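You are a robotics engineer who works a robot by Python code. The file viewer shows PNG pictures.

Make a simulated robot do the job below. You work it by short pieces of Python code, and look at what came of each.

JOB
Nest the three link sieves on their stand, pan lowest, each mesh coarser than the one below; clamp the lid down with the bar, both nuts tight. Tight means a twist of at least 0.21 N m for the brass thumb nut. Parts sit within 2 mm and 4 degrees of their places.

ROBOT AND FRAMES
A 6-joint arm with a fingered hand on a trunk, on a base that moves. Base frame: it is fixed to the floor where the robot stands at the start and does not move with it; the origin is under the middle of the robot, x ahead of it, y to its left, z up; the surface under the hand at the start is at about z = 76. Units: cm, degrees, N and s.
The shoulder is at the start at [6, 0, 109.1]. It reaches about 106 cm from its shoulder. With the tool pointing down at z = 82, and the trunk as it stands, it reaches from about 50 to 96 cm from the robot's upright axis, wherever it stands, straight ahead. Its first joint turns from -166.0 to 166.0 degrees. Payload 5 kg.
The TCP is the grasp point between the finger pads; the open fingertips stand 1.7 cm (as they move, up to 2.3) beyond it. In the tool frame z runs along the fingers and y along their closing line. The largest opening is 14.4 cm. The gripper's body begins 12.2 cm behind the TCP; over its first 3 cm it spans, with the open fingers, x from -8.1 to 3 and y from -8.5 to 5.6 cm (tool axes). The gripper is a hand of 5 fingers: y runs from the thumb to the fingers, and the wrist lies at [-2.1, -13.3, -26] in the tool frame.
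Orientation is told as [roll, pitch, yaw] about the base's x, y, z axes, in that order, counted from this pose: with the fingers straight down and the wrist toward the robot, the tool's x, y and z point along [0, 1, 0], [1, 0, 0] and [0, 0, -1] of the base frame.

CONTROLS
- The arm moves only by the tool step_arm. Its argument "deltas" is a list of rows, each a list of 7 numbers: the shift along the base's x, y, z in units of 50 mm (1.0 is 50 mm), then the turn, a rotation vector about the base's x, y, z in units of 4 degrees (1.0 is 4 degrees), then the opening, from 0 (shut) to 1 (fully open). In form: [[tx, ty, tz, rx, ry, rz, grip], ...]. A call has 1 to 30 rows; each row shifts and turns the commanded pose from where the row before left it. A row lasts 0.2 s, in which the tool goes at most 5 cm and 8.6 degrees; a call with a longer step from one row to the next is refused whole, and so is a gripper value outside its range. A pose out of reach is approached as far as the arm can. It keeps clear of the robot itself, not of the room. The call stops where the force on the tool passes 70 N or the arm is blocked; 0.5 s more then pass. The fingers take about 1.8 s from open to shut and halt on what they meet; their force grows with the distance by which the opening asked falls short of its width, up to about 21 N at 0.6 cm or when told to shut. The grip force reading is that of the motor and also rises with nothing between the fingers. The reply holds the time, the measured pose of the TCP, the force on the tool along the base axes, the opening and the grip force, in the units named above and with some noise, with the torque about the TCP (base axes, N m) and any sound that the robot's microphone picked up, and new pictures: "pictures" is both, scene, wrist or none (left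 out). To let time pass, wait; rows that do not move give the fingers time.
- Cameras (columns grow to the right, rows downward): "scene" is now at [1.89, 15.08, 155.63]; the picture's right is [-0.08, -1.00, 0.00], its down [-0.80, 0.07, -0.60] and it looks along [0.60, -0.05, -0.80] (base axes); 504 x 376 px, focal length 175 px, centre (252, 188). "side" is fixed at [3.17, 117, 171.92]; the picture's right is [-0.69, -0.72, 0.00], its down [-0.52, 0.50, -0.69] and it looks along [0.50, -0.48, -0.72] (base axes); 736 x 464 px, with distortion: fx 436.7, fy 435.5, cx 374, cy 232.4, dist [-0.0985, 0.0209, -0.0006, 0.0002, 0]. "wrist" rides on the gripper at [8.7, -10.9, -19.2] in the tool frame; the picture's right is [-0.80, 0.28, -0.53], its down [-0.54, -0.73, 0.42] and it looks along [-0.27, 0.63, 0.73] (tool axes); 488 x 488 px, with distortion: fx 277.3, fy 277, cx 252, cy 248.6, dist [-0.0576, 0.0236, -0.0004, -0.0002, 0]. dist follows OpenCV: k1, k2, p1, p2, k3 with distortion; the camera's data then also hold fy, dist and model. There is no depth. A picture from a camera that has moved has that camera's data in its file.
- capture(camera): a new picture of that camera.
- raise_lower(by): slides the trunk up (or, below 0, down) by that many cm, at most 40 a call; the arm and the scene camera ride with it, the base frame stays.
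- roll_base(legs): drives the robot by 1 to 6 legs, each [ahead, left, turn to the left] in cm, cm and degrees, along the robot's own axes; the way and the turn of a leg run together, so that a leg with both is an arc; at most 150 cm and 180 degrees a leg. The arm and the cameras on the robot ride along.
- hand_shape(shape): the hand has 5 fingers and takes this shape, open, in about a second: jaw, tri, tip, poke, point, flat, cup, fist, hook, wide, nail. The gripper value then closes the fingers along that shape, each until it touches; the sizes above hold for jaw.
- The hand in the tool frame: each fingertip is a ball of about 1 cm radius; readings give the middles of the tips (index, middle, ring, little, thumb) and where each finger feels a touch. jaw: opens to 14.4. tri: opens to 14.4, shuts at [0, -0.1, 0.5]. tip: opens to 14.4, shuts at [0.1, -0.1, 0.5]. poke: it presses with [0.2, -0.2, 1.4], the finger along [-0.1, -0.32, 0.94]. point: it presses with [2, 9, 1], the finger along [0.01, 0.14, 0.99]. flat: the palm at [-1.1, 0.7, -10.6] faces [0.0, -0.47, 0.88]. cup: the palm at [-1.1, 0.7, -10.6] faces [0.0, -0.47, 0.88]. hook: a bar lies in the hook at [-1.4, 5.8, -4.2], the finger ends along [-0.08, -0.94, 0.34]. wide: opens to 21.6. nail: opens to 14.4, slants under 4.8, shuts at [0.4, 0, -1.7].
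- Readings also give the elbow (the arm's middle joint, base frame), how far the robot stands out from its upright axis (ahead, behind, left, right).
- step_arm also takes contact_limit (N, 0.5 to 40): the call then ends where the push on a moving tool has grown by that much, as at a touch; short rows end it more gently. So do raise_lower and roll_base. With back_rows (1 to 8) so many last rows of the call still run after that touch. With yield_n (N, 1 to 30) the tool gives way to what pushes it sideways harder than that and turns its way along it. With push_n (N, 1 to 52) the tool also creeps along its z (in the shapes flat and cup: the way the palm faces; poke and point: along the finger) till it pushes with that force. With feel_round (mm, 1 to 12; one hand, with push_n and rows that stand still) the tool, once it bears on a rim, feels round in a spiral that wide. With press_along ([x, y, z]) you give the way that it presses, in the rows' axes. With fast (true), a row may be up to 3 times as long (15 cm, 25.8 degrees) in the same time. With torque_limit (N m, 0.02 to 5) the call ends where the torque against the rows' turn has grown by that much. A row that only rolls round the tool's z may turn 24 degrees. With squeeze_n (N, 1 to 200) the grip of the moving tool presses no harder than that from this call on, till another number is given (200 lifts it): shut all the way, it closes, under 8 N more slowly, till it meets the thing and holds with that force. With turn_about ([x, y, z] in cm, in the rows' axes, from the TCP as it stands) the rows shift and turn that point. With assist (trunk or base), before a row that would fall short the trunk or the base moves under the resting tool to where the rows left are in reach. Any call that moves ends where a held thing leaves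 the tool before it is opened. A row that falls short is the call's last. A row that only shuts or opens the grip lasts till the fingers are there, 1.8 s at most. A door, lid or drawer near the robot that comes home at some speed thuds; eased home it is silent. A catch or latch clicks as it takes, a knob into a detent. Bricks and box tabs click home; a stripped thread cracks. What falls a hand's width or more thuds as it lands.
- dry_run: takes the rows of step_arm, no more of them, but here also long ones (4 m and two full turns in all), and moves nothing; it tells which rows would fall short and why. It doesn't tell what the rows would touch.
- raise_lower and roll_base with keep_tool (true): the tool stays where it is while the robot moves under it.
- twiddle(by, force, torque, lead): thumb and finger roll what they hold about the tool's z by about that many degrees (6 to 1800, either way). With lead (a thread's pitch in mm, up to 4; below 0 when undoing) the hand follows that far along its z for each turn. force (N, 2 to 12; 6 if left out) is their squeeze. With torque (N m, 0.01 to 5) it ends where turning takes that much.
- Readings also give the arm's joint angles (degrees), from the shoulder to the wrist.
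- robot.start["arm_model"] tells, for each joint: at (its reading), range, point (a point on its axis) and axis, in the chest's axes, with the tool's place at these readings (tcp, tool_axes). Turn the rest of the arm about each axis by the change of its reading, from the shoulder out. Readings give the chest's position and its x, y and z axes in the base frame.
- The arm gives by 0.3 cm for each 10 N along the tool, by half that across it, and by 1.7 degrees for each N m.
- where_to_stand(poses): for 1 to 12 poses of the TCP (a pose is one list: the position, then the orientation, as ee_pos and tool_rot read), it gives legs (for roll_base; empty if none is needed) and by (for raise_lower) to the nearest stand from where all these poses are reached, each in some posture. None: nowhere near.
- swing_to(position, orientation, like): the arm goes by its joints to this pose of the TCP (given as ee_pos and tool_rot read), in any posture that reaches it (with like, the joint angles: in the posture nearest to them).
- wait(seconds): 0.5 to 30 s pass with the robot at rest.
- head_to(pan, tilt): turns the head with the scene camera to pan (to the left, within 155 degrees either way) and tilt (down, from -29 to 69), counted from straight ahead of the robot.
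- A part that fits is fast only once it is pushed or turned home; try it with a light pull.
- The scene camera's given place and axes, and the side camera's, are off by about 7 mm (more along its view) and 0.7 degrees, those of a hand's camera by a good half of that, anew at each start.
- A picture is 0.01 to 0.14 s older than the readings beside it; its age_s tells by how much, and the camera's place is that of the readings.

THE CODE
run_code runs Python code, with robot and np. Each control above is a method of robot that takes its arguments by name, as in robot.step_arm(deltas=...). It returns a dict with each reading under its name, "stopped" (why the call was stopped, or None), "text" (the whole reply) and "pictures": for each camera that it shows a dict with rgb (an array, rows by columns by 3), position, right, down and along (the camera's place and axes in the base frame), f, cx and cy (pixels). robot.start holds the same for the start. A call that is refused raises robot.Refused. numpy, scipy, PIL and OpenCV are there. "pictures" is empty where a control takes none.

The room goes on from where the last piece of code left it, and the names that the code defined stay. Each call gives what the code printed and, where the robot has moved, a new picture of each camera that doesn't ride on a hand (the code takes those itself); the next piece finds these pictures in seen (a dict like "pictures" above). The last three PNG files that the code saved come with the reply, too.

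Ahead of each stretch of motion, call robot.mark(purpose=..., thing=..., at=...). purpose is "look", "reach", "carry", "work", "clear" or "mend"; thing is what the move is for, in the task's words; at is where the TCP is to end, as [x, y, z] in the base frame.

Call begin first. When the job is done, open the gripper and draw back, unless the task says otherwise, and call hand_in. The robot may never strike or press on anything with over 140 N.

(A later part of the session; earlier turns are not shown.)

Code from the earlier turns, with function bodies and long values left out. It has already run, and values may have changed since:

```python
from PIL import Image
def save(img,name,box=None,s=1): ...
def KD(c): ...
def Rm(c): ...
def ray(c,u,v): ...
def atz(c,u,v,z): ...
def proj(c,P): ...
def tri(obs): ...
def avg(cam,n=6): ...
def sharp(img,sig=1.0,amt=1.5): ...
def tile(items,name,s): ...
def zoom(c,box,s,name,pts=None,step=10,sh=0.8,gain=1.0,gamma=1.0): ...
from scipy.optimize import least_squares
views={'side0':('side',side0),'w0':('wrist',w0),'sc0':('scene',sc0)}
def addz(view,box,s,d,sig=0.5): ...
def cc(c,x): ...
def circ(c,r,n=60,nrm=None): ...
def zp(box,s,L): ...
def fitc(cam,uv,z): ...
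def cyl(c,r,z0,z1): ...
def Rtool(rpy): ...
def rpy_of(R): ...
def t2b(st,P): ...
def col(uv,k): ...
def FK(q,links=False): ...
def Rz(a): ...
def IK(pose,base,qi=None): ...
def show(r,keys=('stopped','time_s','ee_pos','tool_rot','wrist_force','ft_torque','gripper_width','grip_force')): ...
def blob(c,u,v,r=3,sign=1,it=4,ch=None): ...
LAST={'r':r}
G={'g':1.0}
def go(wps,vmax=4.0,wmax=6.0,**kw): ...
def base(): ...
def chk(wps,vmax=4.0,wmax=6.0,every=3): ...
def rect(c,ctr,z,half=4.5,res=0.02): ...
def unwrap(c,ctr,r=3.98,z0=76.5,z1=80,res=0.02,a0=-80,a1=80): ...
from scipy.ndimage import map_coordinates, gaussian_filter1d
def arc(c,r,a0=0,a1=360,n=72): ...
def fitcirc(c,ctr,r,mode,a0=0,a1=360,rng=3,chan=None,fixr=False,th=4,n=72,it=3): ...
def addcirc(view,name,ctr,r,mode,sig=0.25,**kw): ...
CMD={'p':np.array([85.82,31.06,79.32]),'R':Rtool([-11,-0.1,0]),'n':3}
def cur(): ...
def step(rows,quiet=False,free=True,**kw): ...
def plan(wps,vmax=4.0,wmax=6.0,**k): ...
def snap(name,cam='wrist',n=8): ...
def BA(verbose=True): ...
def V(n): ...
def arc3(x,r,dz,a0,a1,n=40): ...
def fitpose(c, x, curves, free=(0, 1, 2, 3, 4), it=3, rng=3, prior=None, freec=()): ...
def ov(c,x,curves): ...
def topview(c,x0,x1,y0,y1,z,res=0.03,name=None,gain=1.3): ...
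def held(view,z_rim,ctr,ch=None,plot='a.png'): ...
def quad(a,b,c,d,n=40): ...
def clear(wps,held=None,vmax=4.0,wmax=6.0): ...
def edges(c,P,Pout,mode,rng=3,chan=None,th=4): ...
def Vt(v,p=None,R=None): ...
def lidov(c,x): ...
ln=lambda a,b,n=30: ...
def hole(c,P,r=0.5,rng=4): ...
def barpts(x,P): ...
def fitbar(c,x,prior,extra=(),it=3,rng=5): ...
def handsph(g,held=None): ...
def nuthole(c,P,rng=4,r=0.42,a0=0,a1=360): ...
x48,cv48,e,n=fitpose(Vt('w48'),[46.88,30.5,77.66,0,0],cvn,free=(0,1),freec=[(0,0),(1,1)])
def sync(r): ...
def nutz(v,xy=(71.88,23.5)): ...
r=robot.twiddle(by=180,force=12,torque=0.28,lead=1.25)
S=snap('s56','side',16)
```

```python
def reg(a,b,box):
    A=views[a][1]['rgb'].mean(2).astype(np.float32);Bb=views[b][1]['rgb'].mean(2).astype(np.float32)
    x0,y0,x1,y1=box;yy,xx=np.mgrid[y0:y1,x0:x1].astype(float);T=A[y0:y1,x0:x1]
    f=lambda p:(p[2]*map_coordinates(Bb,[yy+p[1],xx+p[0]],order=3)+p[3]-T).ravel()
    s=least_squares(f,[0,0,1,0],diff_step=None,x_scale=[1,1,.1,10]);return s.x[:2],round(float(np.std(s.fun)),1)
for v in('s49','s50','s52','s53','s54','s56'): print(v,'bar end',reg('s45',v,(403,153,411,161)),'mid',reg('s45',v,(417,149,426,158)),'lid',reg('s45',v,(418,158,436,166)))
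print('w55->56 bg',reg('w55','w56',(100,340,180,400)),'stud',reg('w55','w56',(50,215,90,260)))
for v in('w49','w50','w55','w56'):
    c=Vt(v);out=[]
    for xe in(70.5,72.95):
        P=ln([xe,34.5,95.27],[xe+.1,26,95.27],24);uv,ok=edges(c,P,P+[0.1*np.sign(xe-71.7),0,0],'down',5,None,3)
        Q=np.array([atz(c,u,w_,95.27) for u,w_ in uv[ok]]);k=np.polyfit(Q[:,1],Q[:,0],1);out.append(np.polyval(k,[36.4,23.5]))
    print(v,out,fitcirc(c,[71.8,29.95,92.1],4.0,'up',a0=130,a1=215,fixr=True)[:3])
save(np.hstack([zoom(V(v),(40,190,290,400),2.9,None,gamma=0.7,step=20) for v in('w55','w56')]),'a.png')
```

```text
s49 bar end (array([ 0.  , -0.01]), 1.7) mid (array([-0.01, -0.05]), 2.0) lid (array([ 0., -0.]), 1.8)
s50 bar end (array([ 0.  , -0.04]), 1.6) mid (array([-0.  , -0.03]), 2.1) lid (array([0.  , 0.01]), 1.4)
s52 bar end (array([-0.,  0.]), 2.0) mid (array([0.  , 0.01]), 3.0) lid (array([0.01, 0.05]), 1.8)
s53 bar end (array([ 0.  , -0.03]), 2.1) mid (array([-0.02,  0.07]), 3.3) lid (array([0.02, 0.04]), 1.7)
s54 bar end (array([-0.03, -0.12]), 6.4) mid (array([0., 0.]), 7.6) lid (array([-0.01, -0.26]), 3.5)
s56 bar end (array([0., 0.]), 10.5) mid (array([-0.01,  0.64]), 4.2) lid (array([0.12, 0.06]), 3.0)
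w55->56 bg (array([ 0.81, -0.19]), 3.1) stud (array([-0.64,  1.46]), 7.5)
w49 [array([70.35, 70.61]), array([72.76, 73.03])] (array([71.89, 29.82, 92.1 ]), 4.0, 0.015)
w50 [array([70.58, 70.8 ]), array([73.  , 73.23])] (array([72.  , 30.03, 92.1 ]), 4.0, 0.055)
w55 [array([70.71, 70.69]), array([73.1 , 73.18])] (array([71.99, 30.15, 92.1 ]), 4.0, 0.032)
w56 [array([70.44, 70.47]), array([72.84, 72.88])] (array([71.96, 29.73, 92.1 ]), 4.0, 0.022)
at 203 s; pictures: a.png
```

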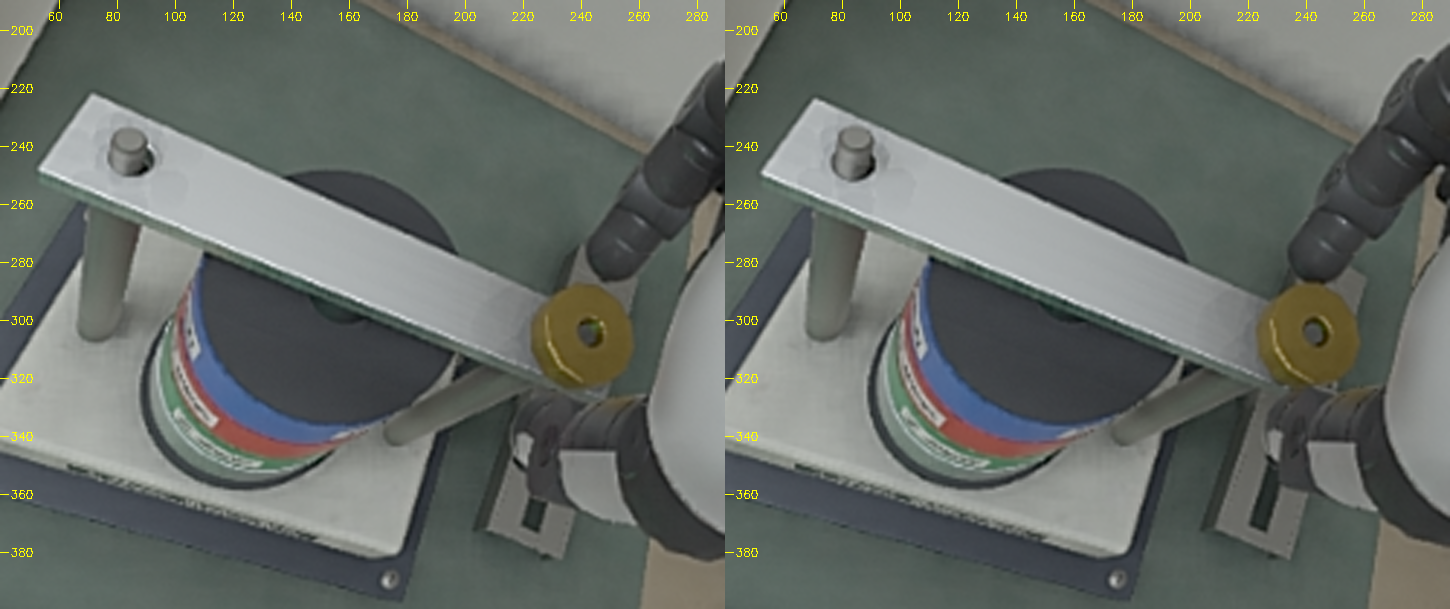

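```python
r=robot.twiddle(by=375,force=12,torque=0.28,lead=1.25);sync(r);print(r['text'])
W=snap('w57');S=snap('s57','side',16)
save(np.hstack([zoom(V(v),(40,190,290,400),2.9,None,gamma=0.7,step=20) for v in('w56','w57')]),'a.png')
save(np.hstack([zoom(V(v),(205,272,275,340),10,None,gamma=0.7) for v in('w56','w57')]),'b.png')
save(np.hstack([zoom(V(v),(400,120,455,170),13,None,gamma=0.8) for v in('s56','s57')]),'c.png')
```

```text
time_s: 225.5
ee_pos: [71.88, 23.39, 96.66]
tool_rot: [0.0, 0.2, -7.9]
wrist_force: [-0.5, -1.6, -0.2]
mean force: [-1.5, -0.39, 0.09]
ft_torque: [0.0, 0.01, 0.01]
gripper_width: 2.5
grip_force: 0.1
shape: tip
fingertips: [[0.95, 2.32, 0.68], [-1.2, -0.53, -7.27], [-3.45, -0.89, -8.34], [-5.18, -0.95, -9.11], [-1.04, -2.48, 0.51]]
joint angles: [36.4, 20.8, 0.0, 72.0, 2.3, 64.8, -52.0]
elbow: [25.14, 47.16, 120.99]
trunk travel left (down, up): [-30.1, 28.9]
robot x, y, heading: [5.59, 56.63, 0.5]
stands out: [72.0, 31.9, 31.9, 43.2]
chest position: [5.83, 56.61, 89.25]
chest axes: [[0.9999, 0.0124, -0.001], [-0.0124, 0.9999, 0.0006], [0.001, -0.0006, 1.0]]
head pan, tilt: [-4.8, 53.2]
fingers rolled: 379.0
strokes: 10
at 226 s; pictures: scene, side, a.png, b.png, c.png
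```

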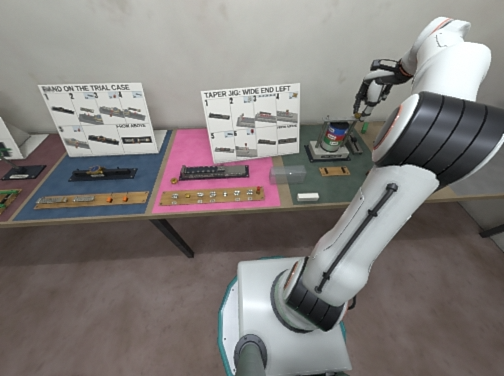

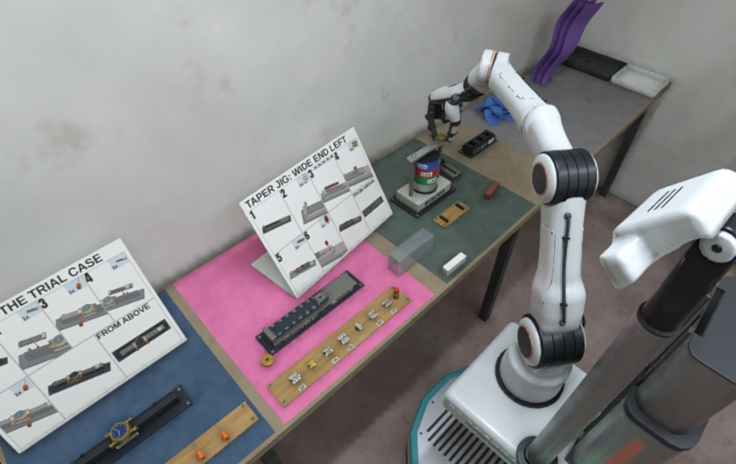

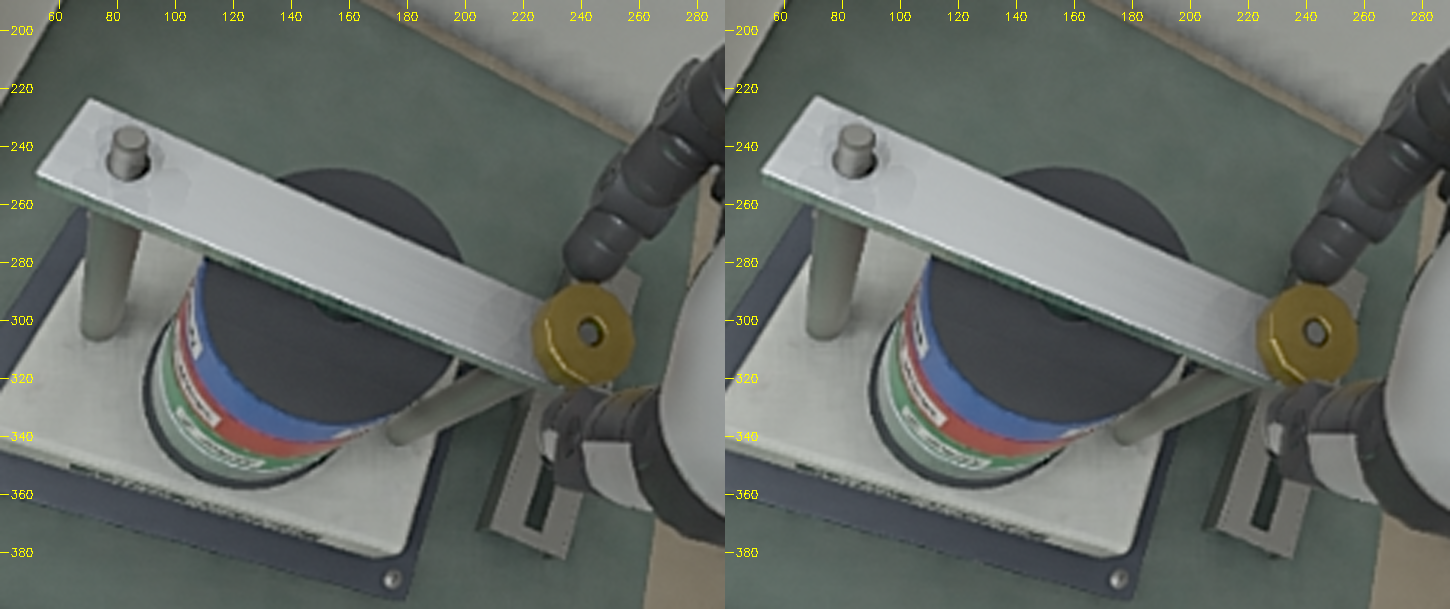

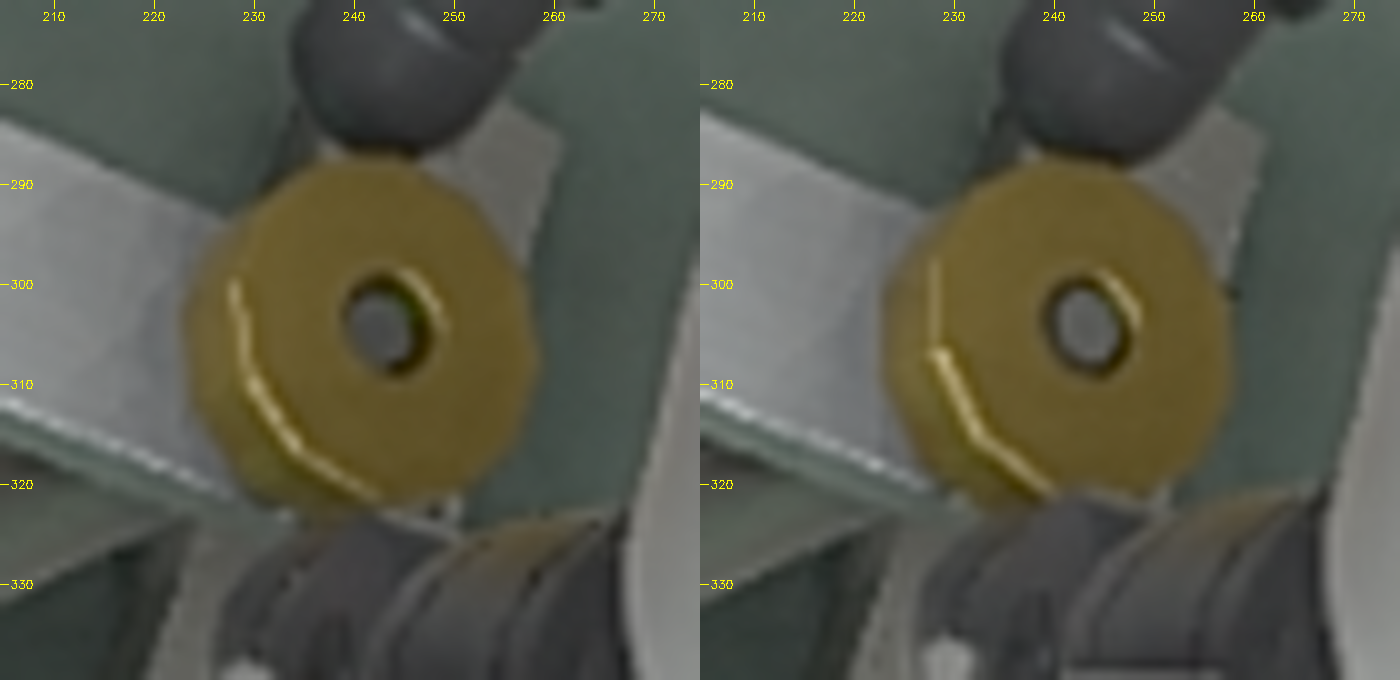

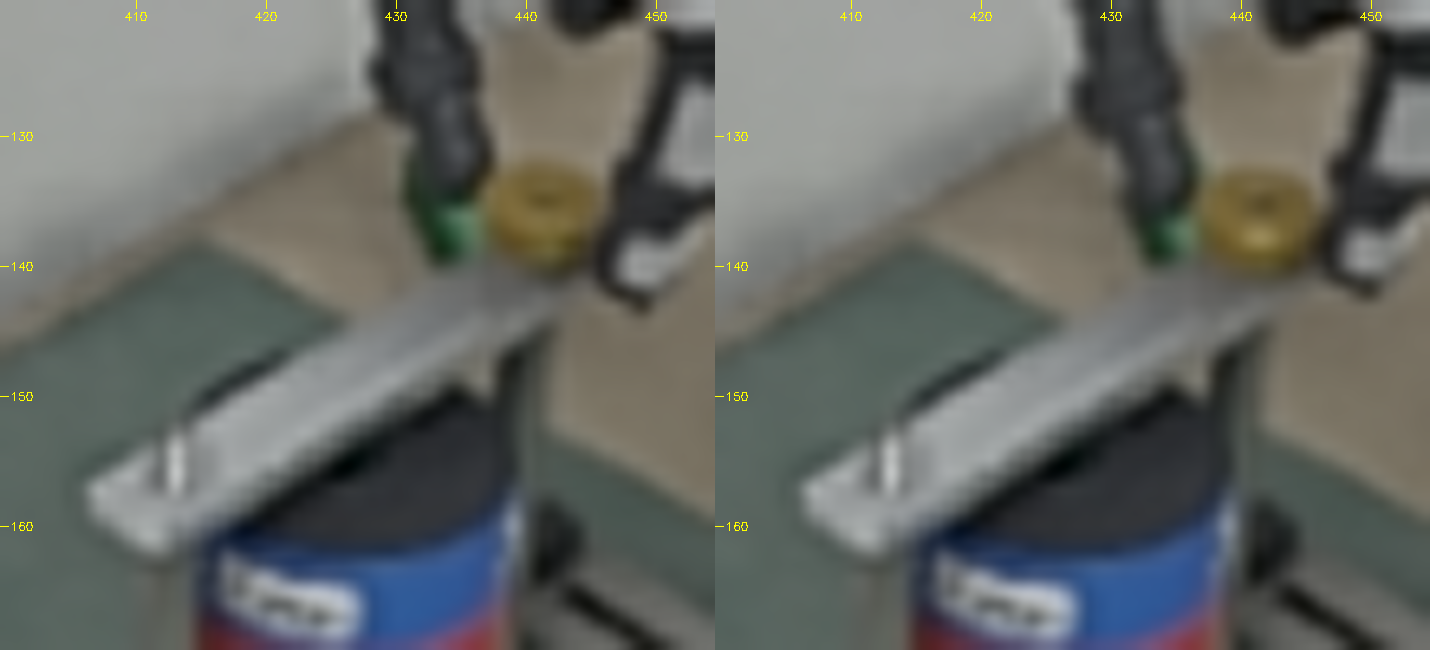

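```python
print(reg('s56','s57',(403,153,411,161)),reg('s56','s57',(436,131,446,139)))
r=robot.twiddle(by=375,force=12,torque=0.28,lead=1.25);sync(r);print(r['text'])
W=snap('w58');S=snap('s58','side',16)
save(np.hstack([zoom(V(v),(48,215,108,275),7.5,None,gamma=0.7) for v in('w55','w57','w58')]),'a.png')
save(np.hstack([zoom(V(v),(205,272,275,340),10,None,gamma=0.7) for v in('w57','w58')]),'b.png')
save(np.hstack([zoom(V(v),(400,120,455,170),13,None,gamma=0.8) for v in('s57','s58')]),'c.png')
```

```text
(array([ 0., -0.]), 0.2) (array([-0.03,  0.6 ]), 7.0)
time_s: 304.7
ee_pos: [71.87, 24.81, 96.37]
tool_rot: [-2.0, 0.8, -31.2]
wrist_force: [-0.2, -0.2, -0.7]
mean force: [0.54, 1.03, -0.16]
ft_torque: [0.03, -0.03, 0.01]
gripper_width: 14.34
grip_force: 0.1
shape: tip
fingertips: [[0.0, 8.13, 0.34], [-1.28, -0.56, -6.68], [-3.51, -0.97, -7.91], [-5.07, -1.17, -8.78], [-0.01, -8.21, 0.34]]
joint angles: [29.1, 16.5, 0.0, 77.9, -19.9, 57.9, -11.5]
elbow: [23.92, 49.89, 121.91]
trunk travel left (down, up): [-30.1, 28.9]
robot x, y, heading: [5.59, 56.63, 0.5]
stands out: [74.2, 31.9, 31.9, 41.6]
chest position: [5.83, 56.63, 89.25]
chest axes: [[0.9999, 0.0124, -0.001], [-0.0124, 0.9999, 0.0004], [0.001, -0.0004, 1.0]]
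head pan, tilt: [-4.8, 53.2]
fingers rolled: 360.0
strokes: 8
at 305 s; pictures: scene, side, a.png, b.png, c.png
```

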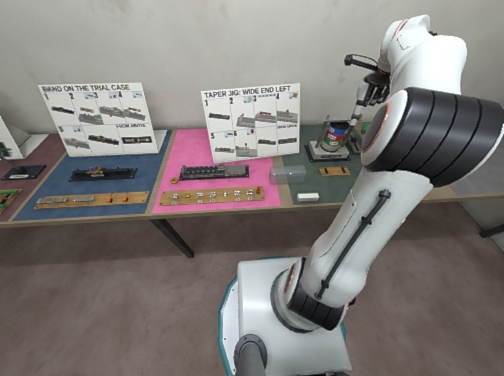

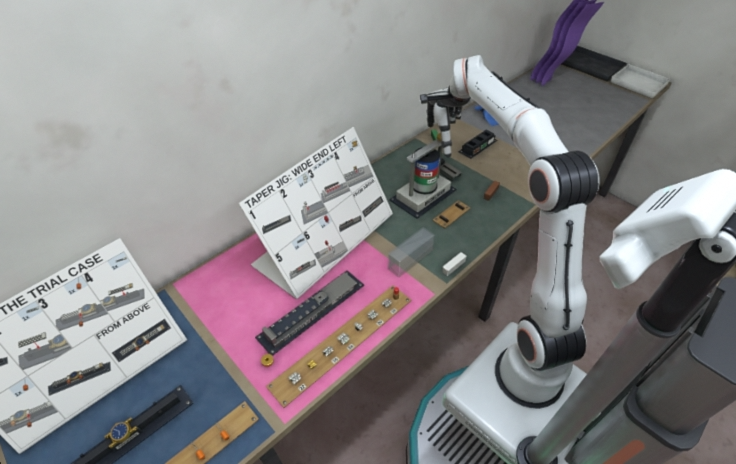

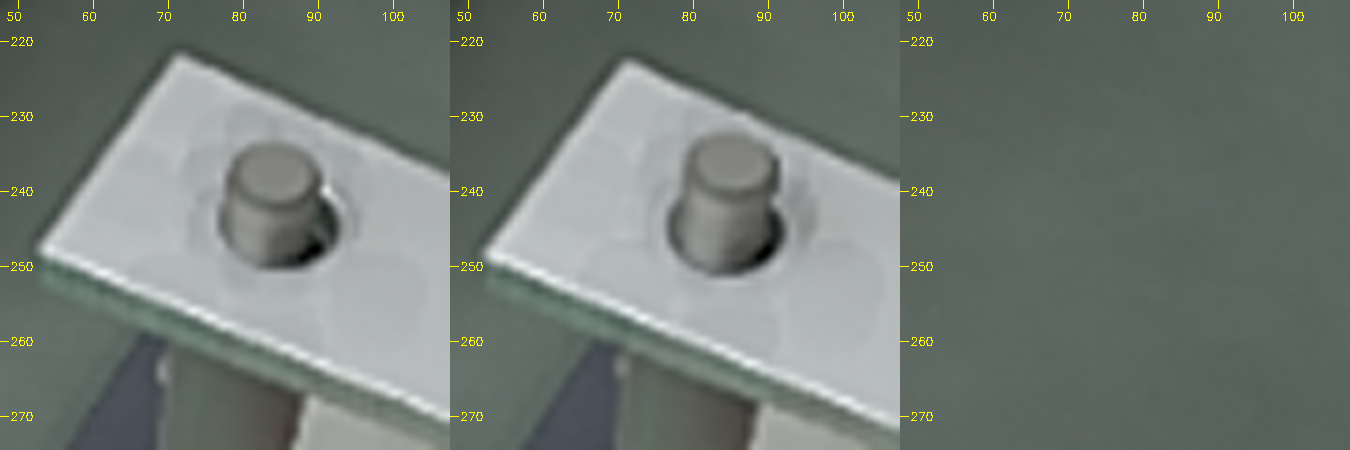

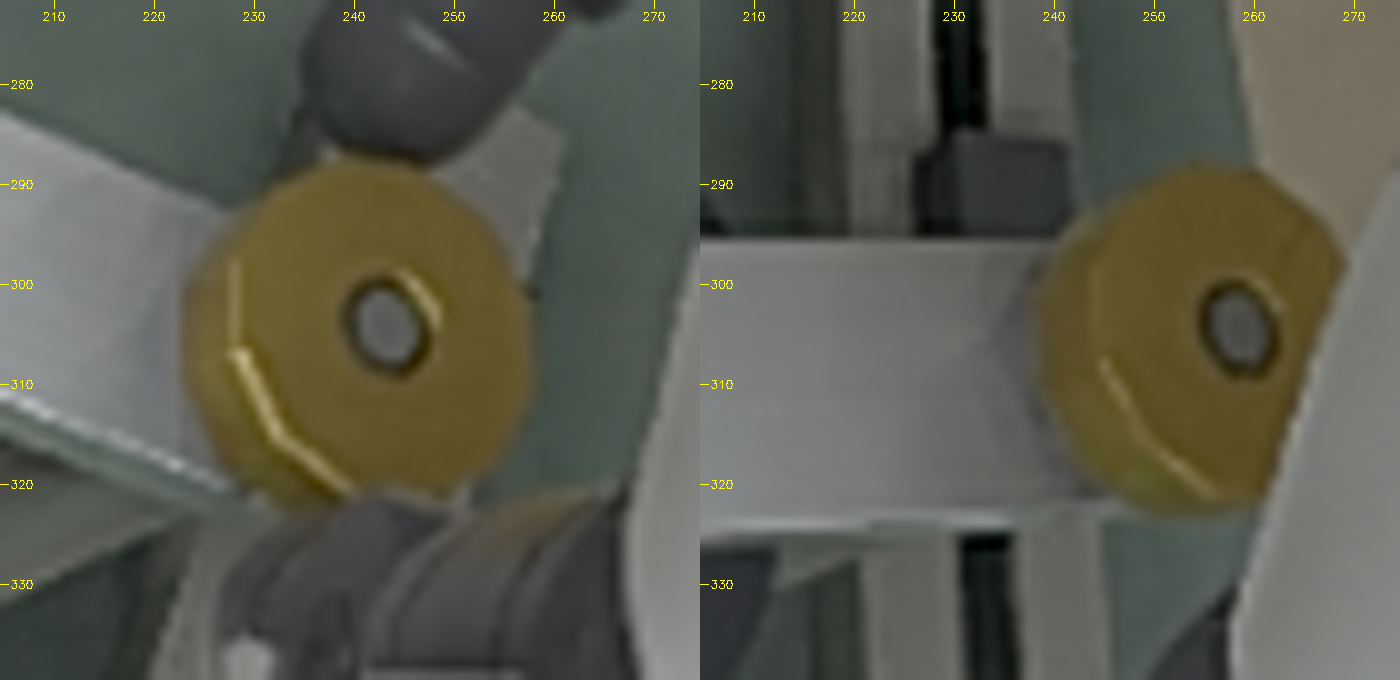

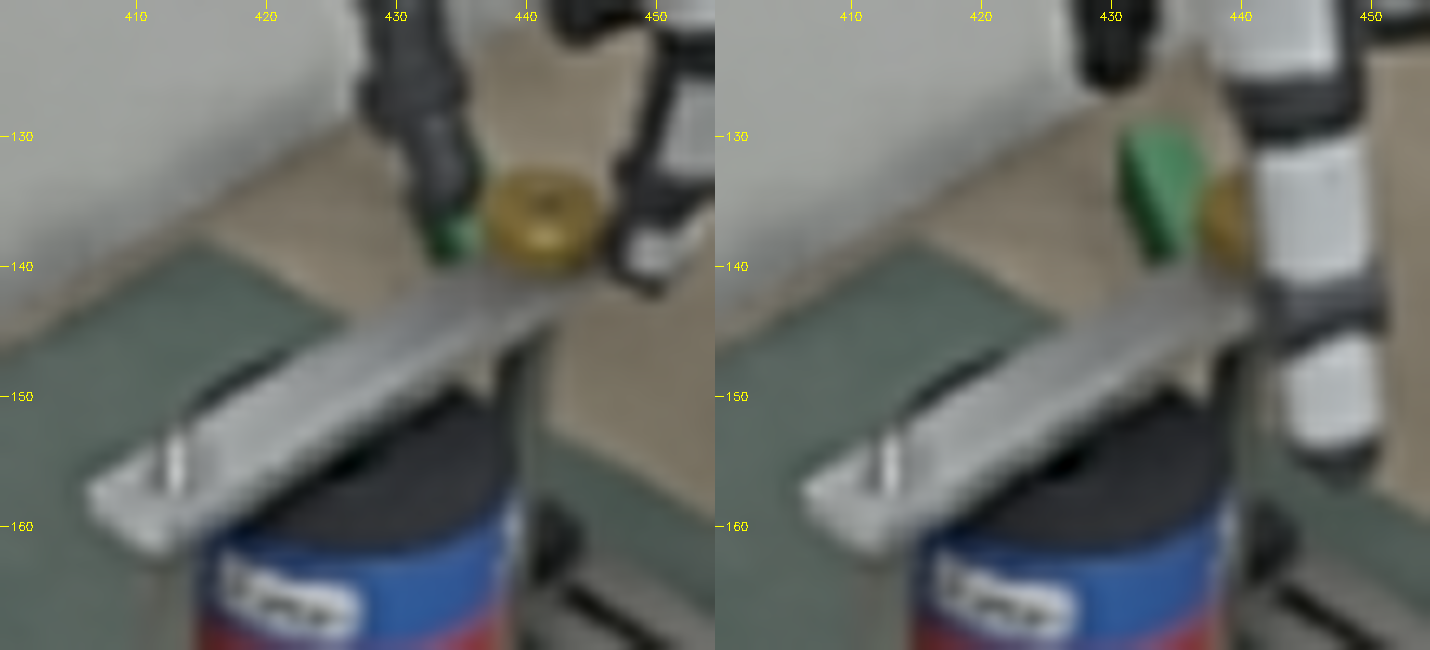

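```python
print(reg('s57','s58',(403,153,411,161)),reg('s57','s58',(418,158,436,190)),reg('s57','s58',(434,131,440,140)))
W=V('w58');save(W['rgb'],'a.png',None,2.3)
obs=[]
for v in('w55','w56','w57','w58'):
    c=V(v);ct=Vt(v)
    for cam in (c,ct):
        x,rr,e,uv=fitcirc(cam,atz(cam,*{'w58':(258.5,304.3)}.get(v,(243,304)),96.6),0.43,('up',[1,0,-1]),rng=3,n=30,th=1);print(v,x,rr,e,end=' | ')
    print(fitcirc(c,[71.8,29.95,80.05],4.32,'up',a0=120,a1=200,fixr=True)[:3])
print(atz(V('s57'),*zp((400,120),13,[(1258-715,205)])[0],96.6),atz(V('s56'),*zp((400,120),13,[(543,200)])[0],96.7))
```

```text
(array([ 0.01, -0.23]), 2.1) (array([-0., -0.]), 1.2) (array([-0.04, -0.64]), 16.0)
w55 [71.97 23.55 96.6 ] 0.38 0.009 | w55 [71.95 23.58 96.6 ] 0.381 0.009 | (array([71.9 , 30.05, 80.05]), 4.32, 0.009)
w56 [71.83 23.55 96.6 ] 0.376 0.006 | w56 [71.87 23.4  96.6 ] 0.379 0.004 | (array([71.82, 29.97, 80.05]), 4.32, 0.01)
w57 [71.83 23.71 96.6 ] 0.38 0.006 | w57 [71.83 23.6  96.6 ] 0.38 0.004 | (array([71.88, 30.04, 80.05]), 4.32, 0.009)
w58 [71.83 23.61 96.6 ] 0.382 0.002 | w58 [71.79 23.65 96.6 ] 0.38 0.001 | (array([71.81, 29.94, 80.05]), 4.32, 0.009)
[71.78 23.69 96.6 ] [71.83 23.65 96.7 ]
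at 305 s; pictures: a.png
```

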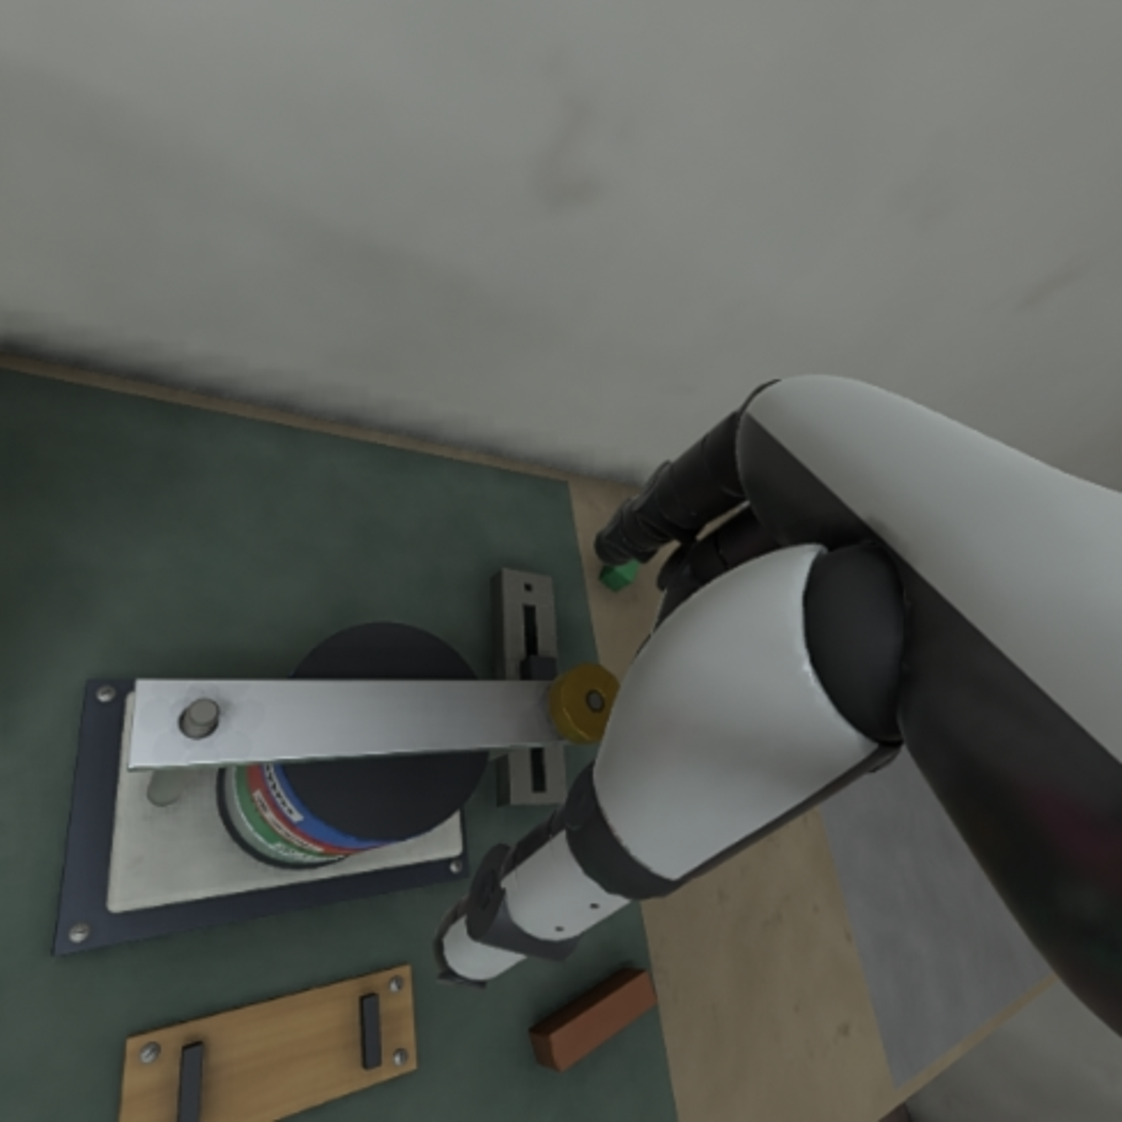

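```python
robot.mark(purpose='mend',thing='brass thumb nut',at=[71.87,23.53,96.6])
r=go([([71.87,24.0,96.7],[-0.7,0.3,-10],0.62),([71.87,23.53,96.6],[0,0,18],0.32)],wmax=6,vmax=1)
r=step([[0,0,0,0,0,0,0.29]]*2,quiet=True)
W=snap('w59');Wt=Vt('w59');x,rr,e,uv=fitcirc(Wt,[71.85,23.55,96.5],0.40,('up',[1,0,-1]),rng=4,n=30,th=1);print(x,rr,e,(x-CMD['p'])@CMD['R'],r['fingertips'],r['gripper_width'])
zoom(W,(190,255,290,355),9,'a.png',col(uv,0),gamma=0.7)
```

```text
{'stopped': None, 'time_s': 307.5, 'ee_pos': [71.94, 23.45, 96.7], 'tool_rot': [-0.1, -0.5, 17.9], 'wrist_force': [0.6, -0.2, 0.9], 'ft_torque': [0.01, 0.05, -0.01], 'gripper_width': 4.66, 'grip_force': 0.1}
  dev [ 0.07 -0.08  0.1 ] [ 0.06 -0.51 -0.1 ] est [71.91 23.49 96.65] [-0.05 -0.25 17.95] {}
[71.77 23.64 96.5 ] 0.382 0.001 [ 0.22 -0.1   0.17] [[-0.02, 3.11, 0.59], [-1.22, -0.64, -6.75], [-3.51, -0.97, -7.91], [-5.05, -1.03, -8.76], [0.03, -3.29, 0.39]] 4.23
at 308 s; pictures: scene, side, a.png
```

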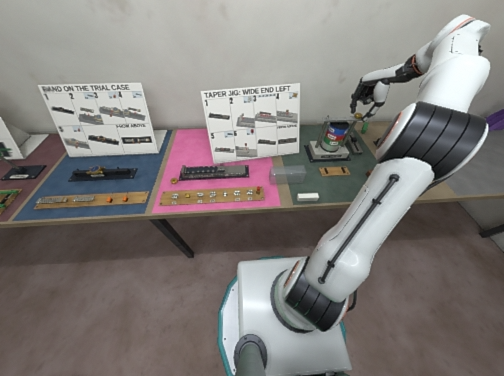

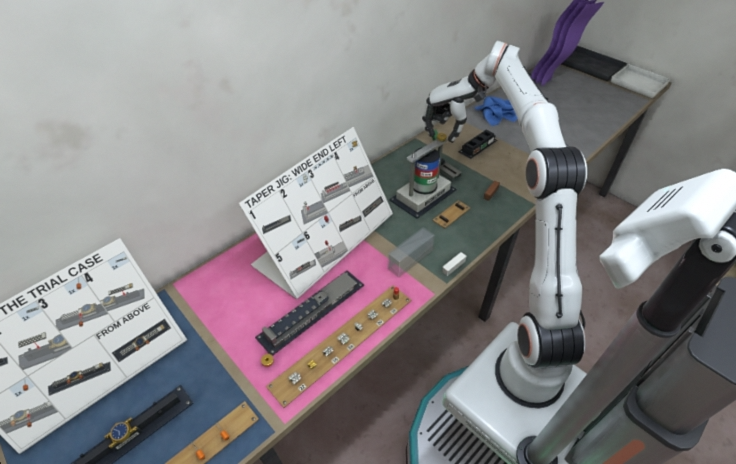

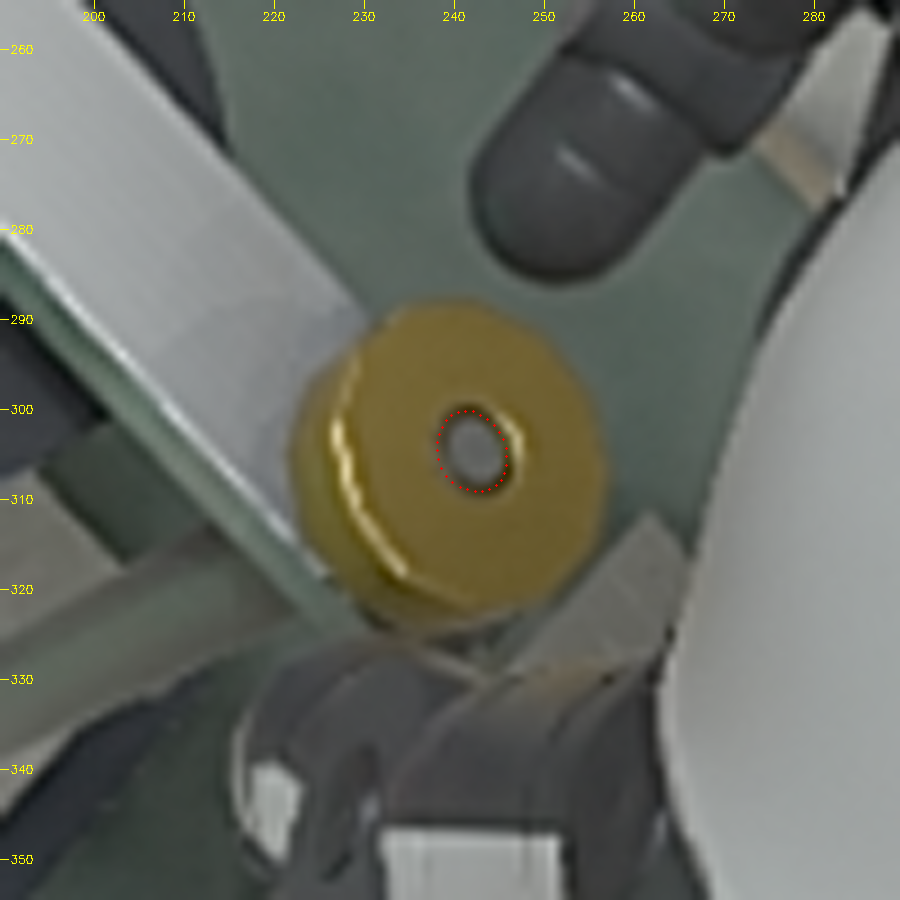

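```python
robot.mark(purpose='work',thing='brass thumb nut',at=[71.85,23.62,96.6])
r=step([[-0.01,0.028,-0.008,0,0,0,0.25],[0,0,0,0,0,0,0.0],[0,0,0,0,0,0,0.0],[0,0,0,0,0,0,0.0]],squeeze_n=18,free=False)
W=snap('w60')
r=step([[0,0,0,0,0,-0.75,0]]*14,torque_limit=0.27,free=False);print(r['text'])
W=snap('w61');S=snap('s61','side',16)
save(np.hstack([zoom(V(v),(205,272,275,340),10,None,gamma=0.7) for v in('w60','w61')]),'b.png')
print(reg('s57','s61',(403,153,411,161)))
```

```text
{'stopped': None, 'time_s': 310.6, 'ee_pos': [71.85, 23.55, 96.56], 'tool_rot': [0.0, -0.5, 17.9], 'wrist_force': [-0.1, 1.4, 0.6], 'ft_torque': [0.0, -0.01, 0.05], 'gripper_width': 2.35, 'grip_force': 18.0}
  dev [-0.03 -0.05 -0.07] [ 0.08 -0.15  0.  ] est [71.88 23.6  96.63] [-0.03 -0.33 17.9 ] {'mean force': [-0.45, 0.13, -0.04], 'touch': [[-0.03, 1.36, 0.51], None, None, None, [0.08, -1.68, 0.4]]}
{'stopped': None, 'time_s': 315.4, 'ee_pos': [71.97, 23.7, 96.58], 'tool_rot': [-0.1, -0.2, -23.6], 'wrist_force': [0.1, 1.0, -0.1], 'ft_torque': [-0.01, -0.06, 0.24], 'gripper_width': 2.27, 'grip_force': 17.9}
  dev [ 0.09  0.1  -0.05] [-0.01  0.15  0.5 ] est [71.88 23.6  96.63] [ -0.03  -0.33 -24.1 ] {'touch': [[0.04, 1.26, 0.52], None, None, None, [0.13, -1.62, 0.43]]}
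time_s: 315.4
ee_pos: [71.97, 23.7, 96.58]
tool_rot: [-0.1, -0.2, -23.6]
wrist_force: [0.1, 1.0, -0.1]
ft_torque: [-0.01, -0.06, 0.24]
gripper_width: 2.27
grip_force: 17.9
shape: tip
fingertips: [[0.15, 1.93, 0.47], [-1.22, -0.32, -8.37], [-3.75, -0.54, -9.25], [-5.2, -0.72, -9.96], [-0.02, -2.36, 0.42]]
touch: [[0.04, 1.26, 0.52], -, -, -, [0.13, -1.62, 0.43]]
joint angles: [32.8, 17.3, 0.0, 76.9, -8.6, 57.2, -26.5]
elbow: [23.75, 48.95, 121.74]
joints allow a turn about the tool's z of: [90.0, -70.0]
trunk travel left (down, up): [-30.1, 28.9]
robot x, y, heading: [5.59, 56.63, 0.5]
stands out: [71.9, 31.9, 31.9, 43.1]
chest position: [5.83, 56.63, 89.25]
chest axes: [[0.9999, 0.0124, -0.001], [-0.0124, 0.9999, 0.0003], [0.001, -0.0003, 1.0]]
head pan, tilt: [-4.8, 53.2]
(array([-0., -0.]), 3.5)
at 315 s; pictures: scene, side, b.png
```

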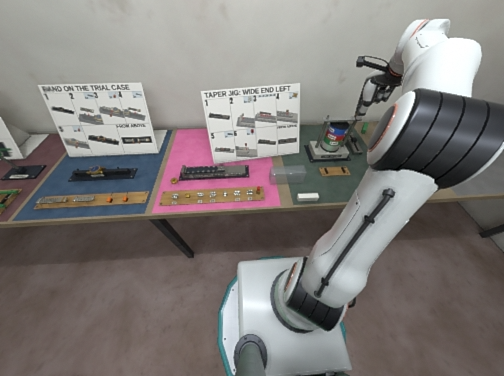

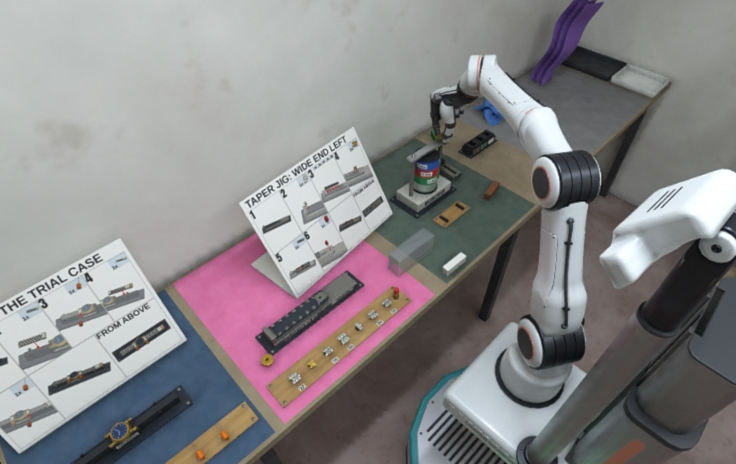

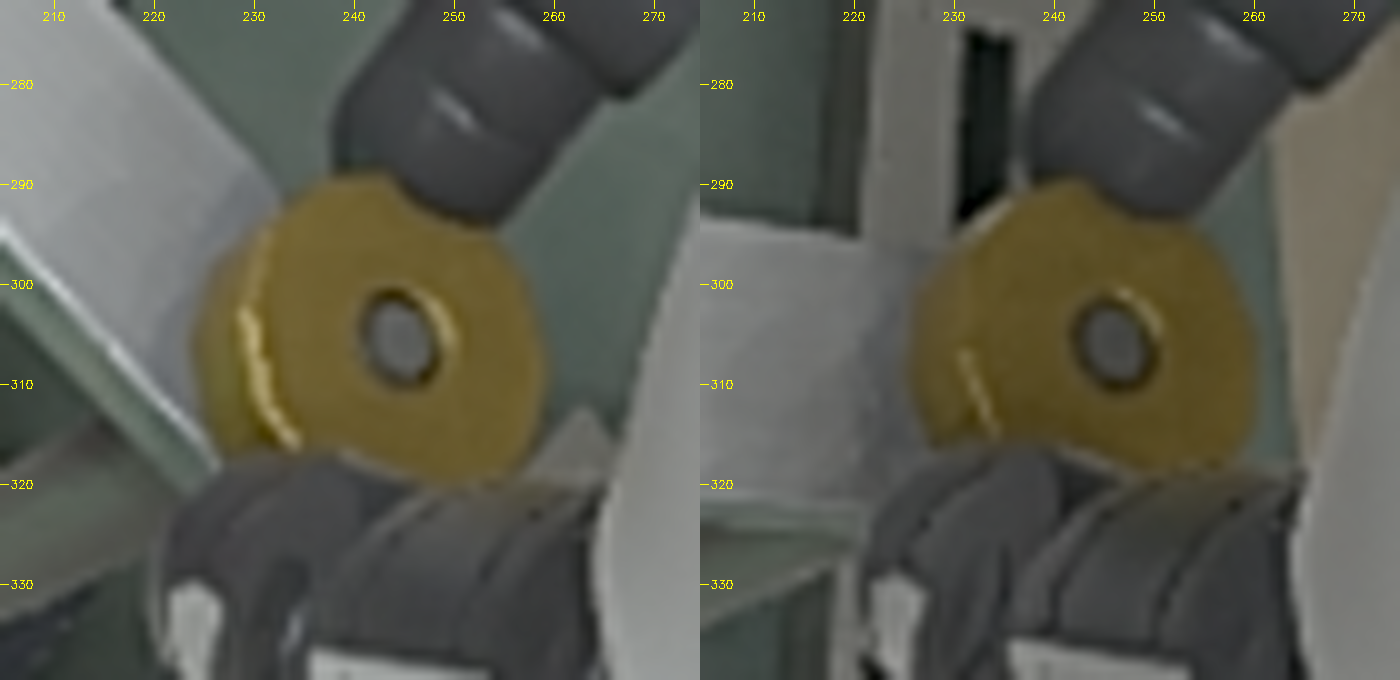

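```python
import inspect
print(CMD, G)
r=robot.wait(seconds=0.5)
print(r['text'])
```

```text
{'p': array([71.88, 23.6 , 96.63]), 'R': array([[ 0.41,  0.91,  0.01],
       [ 0.91, -0.41, -0.  ],
       [-0.  ,  0.01, -1.  ]]), 'n': 3} {'g': 0}
time_s: 315.9
ee_pos: [71.98, 23.69, 96.58]
tool_rot: [-0.1, -0.2, -23.6]
wrist_force: [0.3, 1.7, -1.2]
mean force: [1.11, 1.29, 0.01]
ft_torque: [0.03, 0.0, 0.28]
gripper_width: 2.27
grip_force: 18.2
shape: tip
fingertips: [[0.15, 1.93, 0.47], [-1.22, -0.32, -8.37], [-3.75, -0.54, -9.25], [-5.2, -0.72, -9.96], [-0.02, -2.36, 0.42]]
touch: [[0.1, 1.21, 0.49], -, -, -, [0.13, -1.61, 0.34]]
joint angles: [32.8, 17.3, 0.0, 76.9, -8.5, 57.2, -26.5]
elbow: [23.75, 48.95, 121.74]
trunk travel left (down, up): [-30.1, 28.9]
robot x, y, heading: [5.59, 56.63, 0.5]
stands out: [71.9, 31.9, 31.9, 43.1]
chest position: [5.83, 56.63, 89.25]
chest axes: [[0.9999, 0.0124, -0.0011], [-0.0124, 0.9999, 0.0004], [0.0011, -0.0004, 1.0]]
head pan, tilt: [-4.8, 53.2]
at 316 s; pictures: scene, side
```

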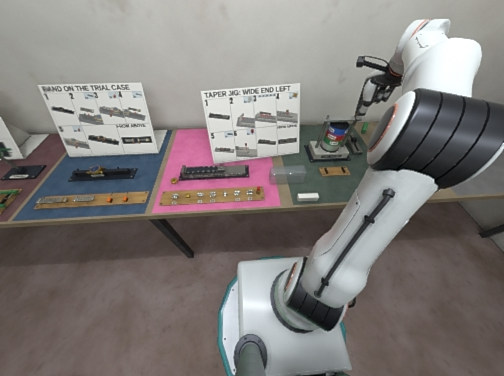

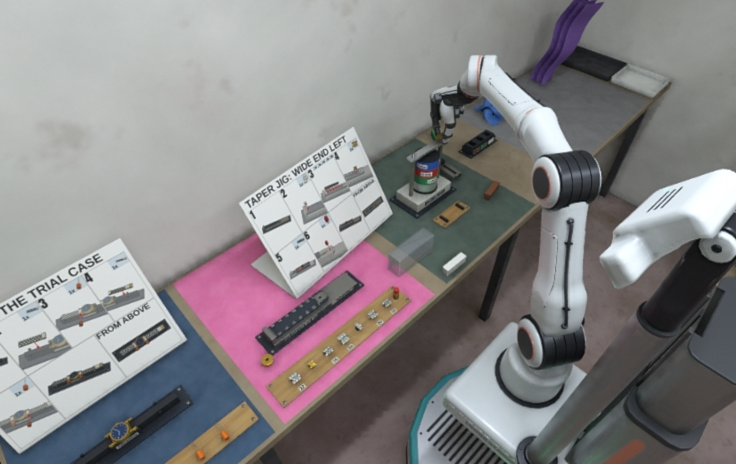

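```python
T=[];F=[]
for i in range(12):
    c=robot.capture(camera='wrist')
    if i==0: print(c.keys()); print(c['text'])
    if 'ft_torque' in c: T.append(c['ft_torque']);F.append(c['wrist_force'])
if T: print(np.mean(T,0),np.std(T,0),np.mean(F,0))
v=snap('w62')
```

```text
dict_keys(['stopped', 'text', 'taken', 'pictures'])
taken
at 316 s; pictures: none, as the robot has not moved
```

```python
robot.mark(purpose='work',thing='right thumb nut',at=[71.88,23.6,96.6])
r=step([[0,0,-0.001,0,0,-0.5,0]]*4+[[0,0,0,0,0,0,0]]*2,free=False,torque_limit=0.10)
print(r['text'])
v=snap('w63')
a=zoom(V('w62'),(170,230,330,390),4,None,gamma=0.8);b=zoom(v,(170,230,330,390),4,None,gamma=0.8)
Image.fromarray(np.hstack([a,b])).save('cmp.png')
```

```text
{'stopped': None, 'time_s': 317.5, 'ee_pos': [72.03, 23.92, 96.65], 'tool_rot': [0.0, -0.1, -31.8], 'wrist_force': [8.7, 6.2, 0.9], 'ft_torque': [0.03, -0.06, 0.19], 'gripper_width': 2.28, 'grip_force': 17.9}
  dev [0.15 0.32 0.04] [0.15 0.18 0.3 ] est [71.88 23.6  96.61] [ -0.03  -0.33 -32.1 ] {'mean force': [8.33, 4.82, 0.01], 'touch': [[-0.13, 1.31, 0.39], None, None, None, [0.31, -1.25, 0.22]]}
time_s: 317.5
ee_pos: [72.03, 23.92, 96.65]
tool_rot: [0.0, -0.1, -31.8]
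wrist_force: [8.7, 6.2, 0.9]
mean force: [8.33, 4.82, 0.01]
ft_torque: [0.03, -0.06, 0.19]
gripper_width: 2.28
grip_force: 17.9
shape: tip
fingertips: [[0.17, 1.9, 0.46], [-1.22, -0.32, -8.37], [-3.75, -0.54, -9.25], [-5.2, -0.72, -9.96], [0.72, -1.9, 0.37]]
touch: [[-0.13, 1.31, 0.39], -, -, -, [0.31, -1.25, 0.22]]
joint angles: [30.8, 16.6, 0.0, 77.9, -16.5, 56.5, -12.7]
elbow: [23.51, 49.89, 121.98]
joints allow a turn about the tool's z of: [90.0, -80.0]
trunk travel left (down, up): [-30.1, 28.9]
robot x, y, heading: [5.6, 56.63, 0.5]
stands out: [72.0, 31.9, 31.9, 42.8]
chest position: [5.89, 56.66, 89.25]
chest axes: [[0.9999, 0.0127, -0.0017], [-0.0127, 0.9999, 0.0001], [0.0017, 0.0, 1.0]]
head pan, tilt: [-4.8, 53.2]
at 318 s; pictures: scene, side, cmp.png
```

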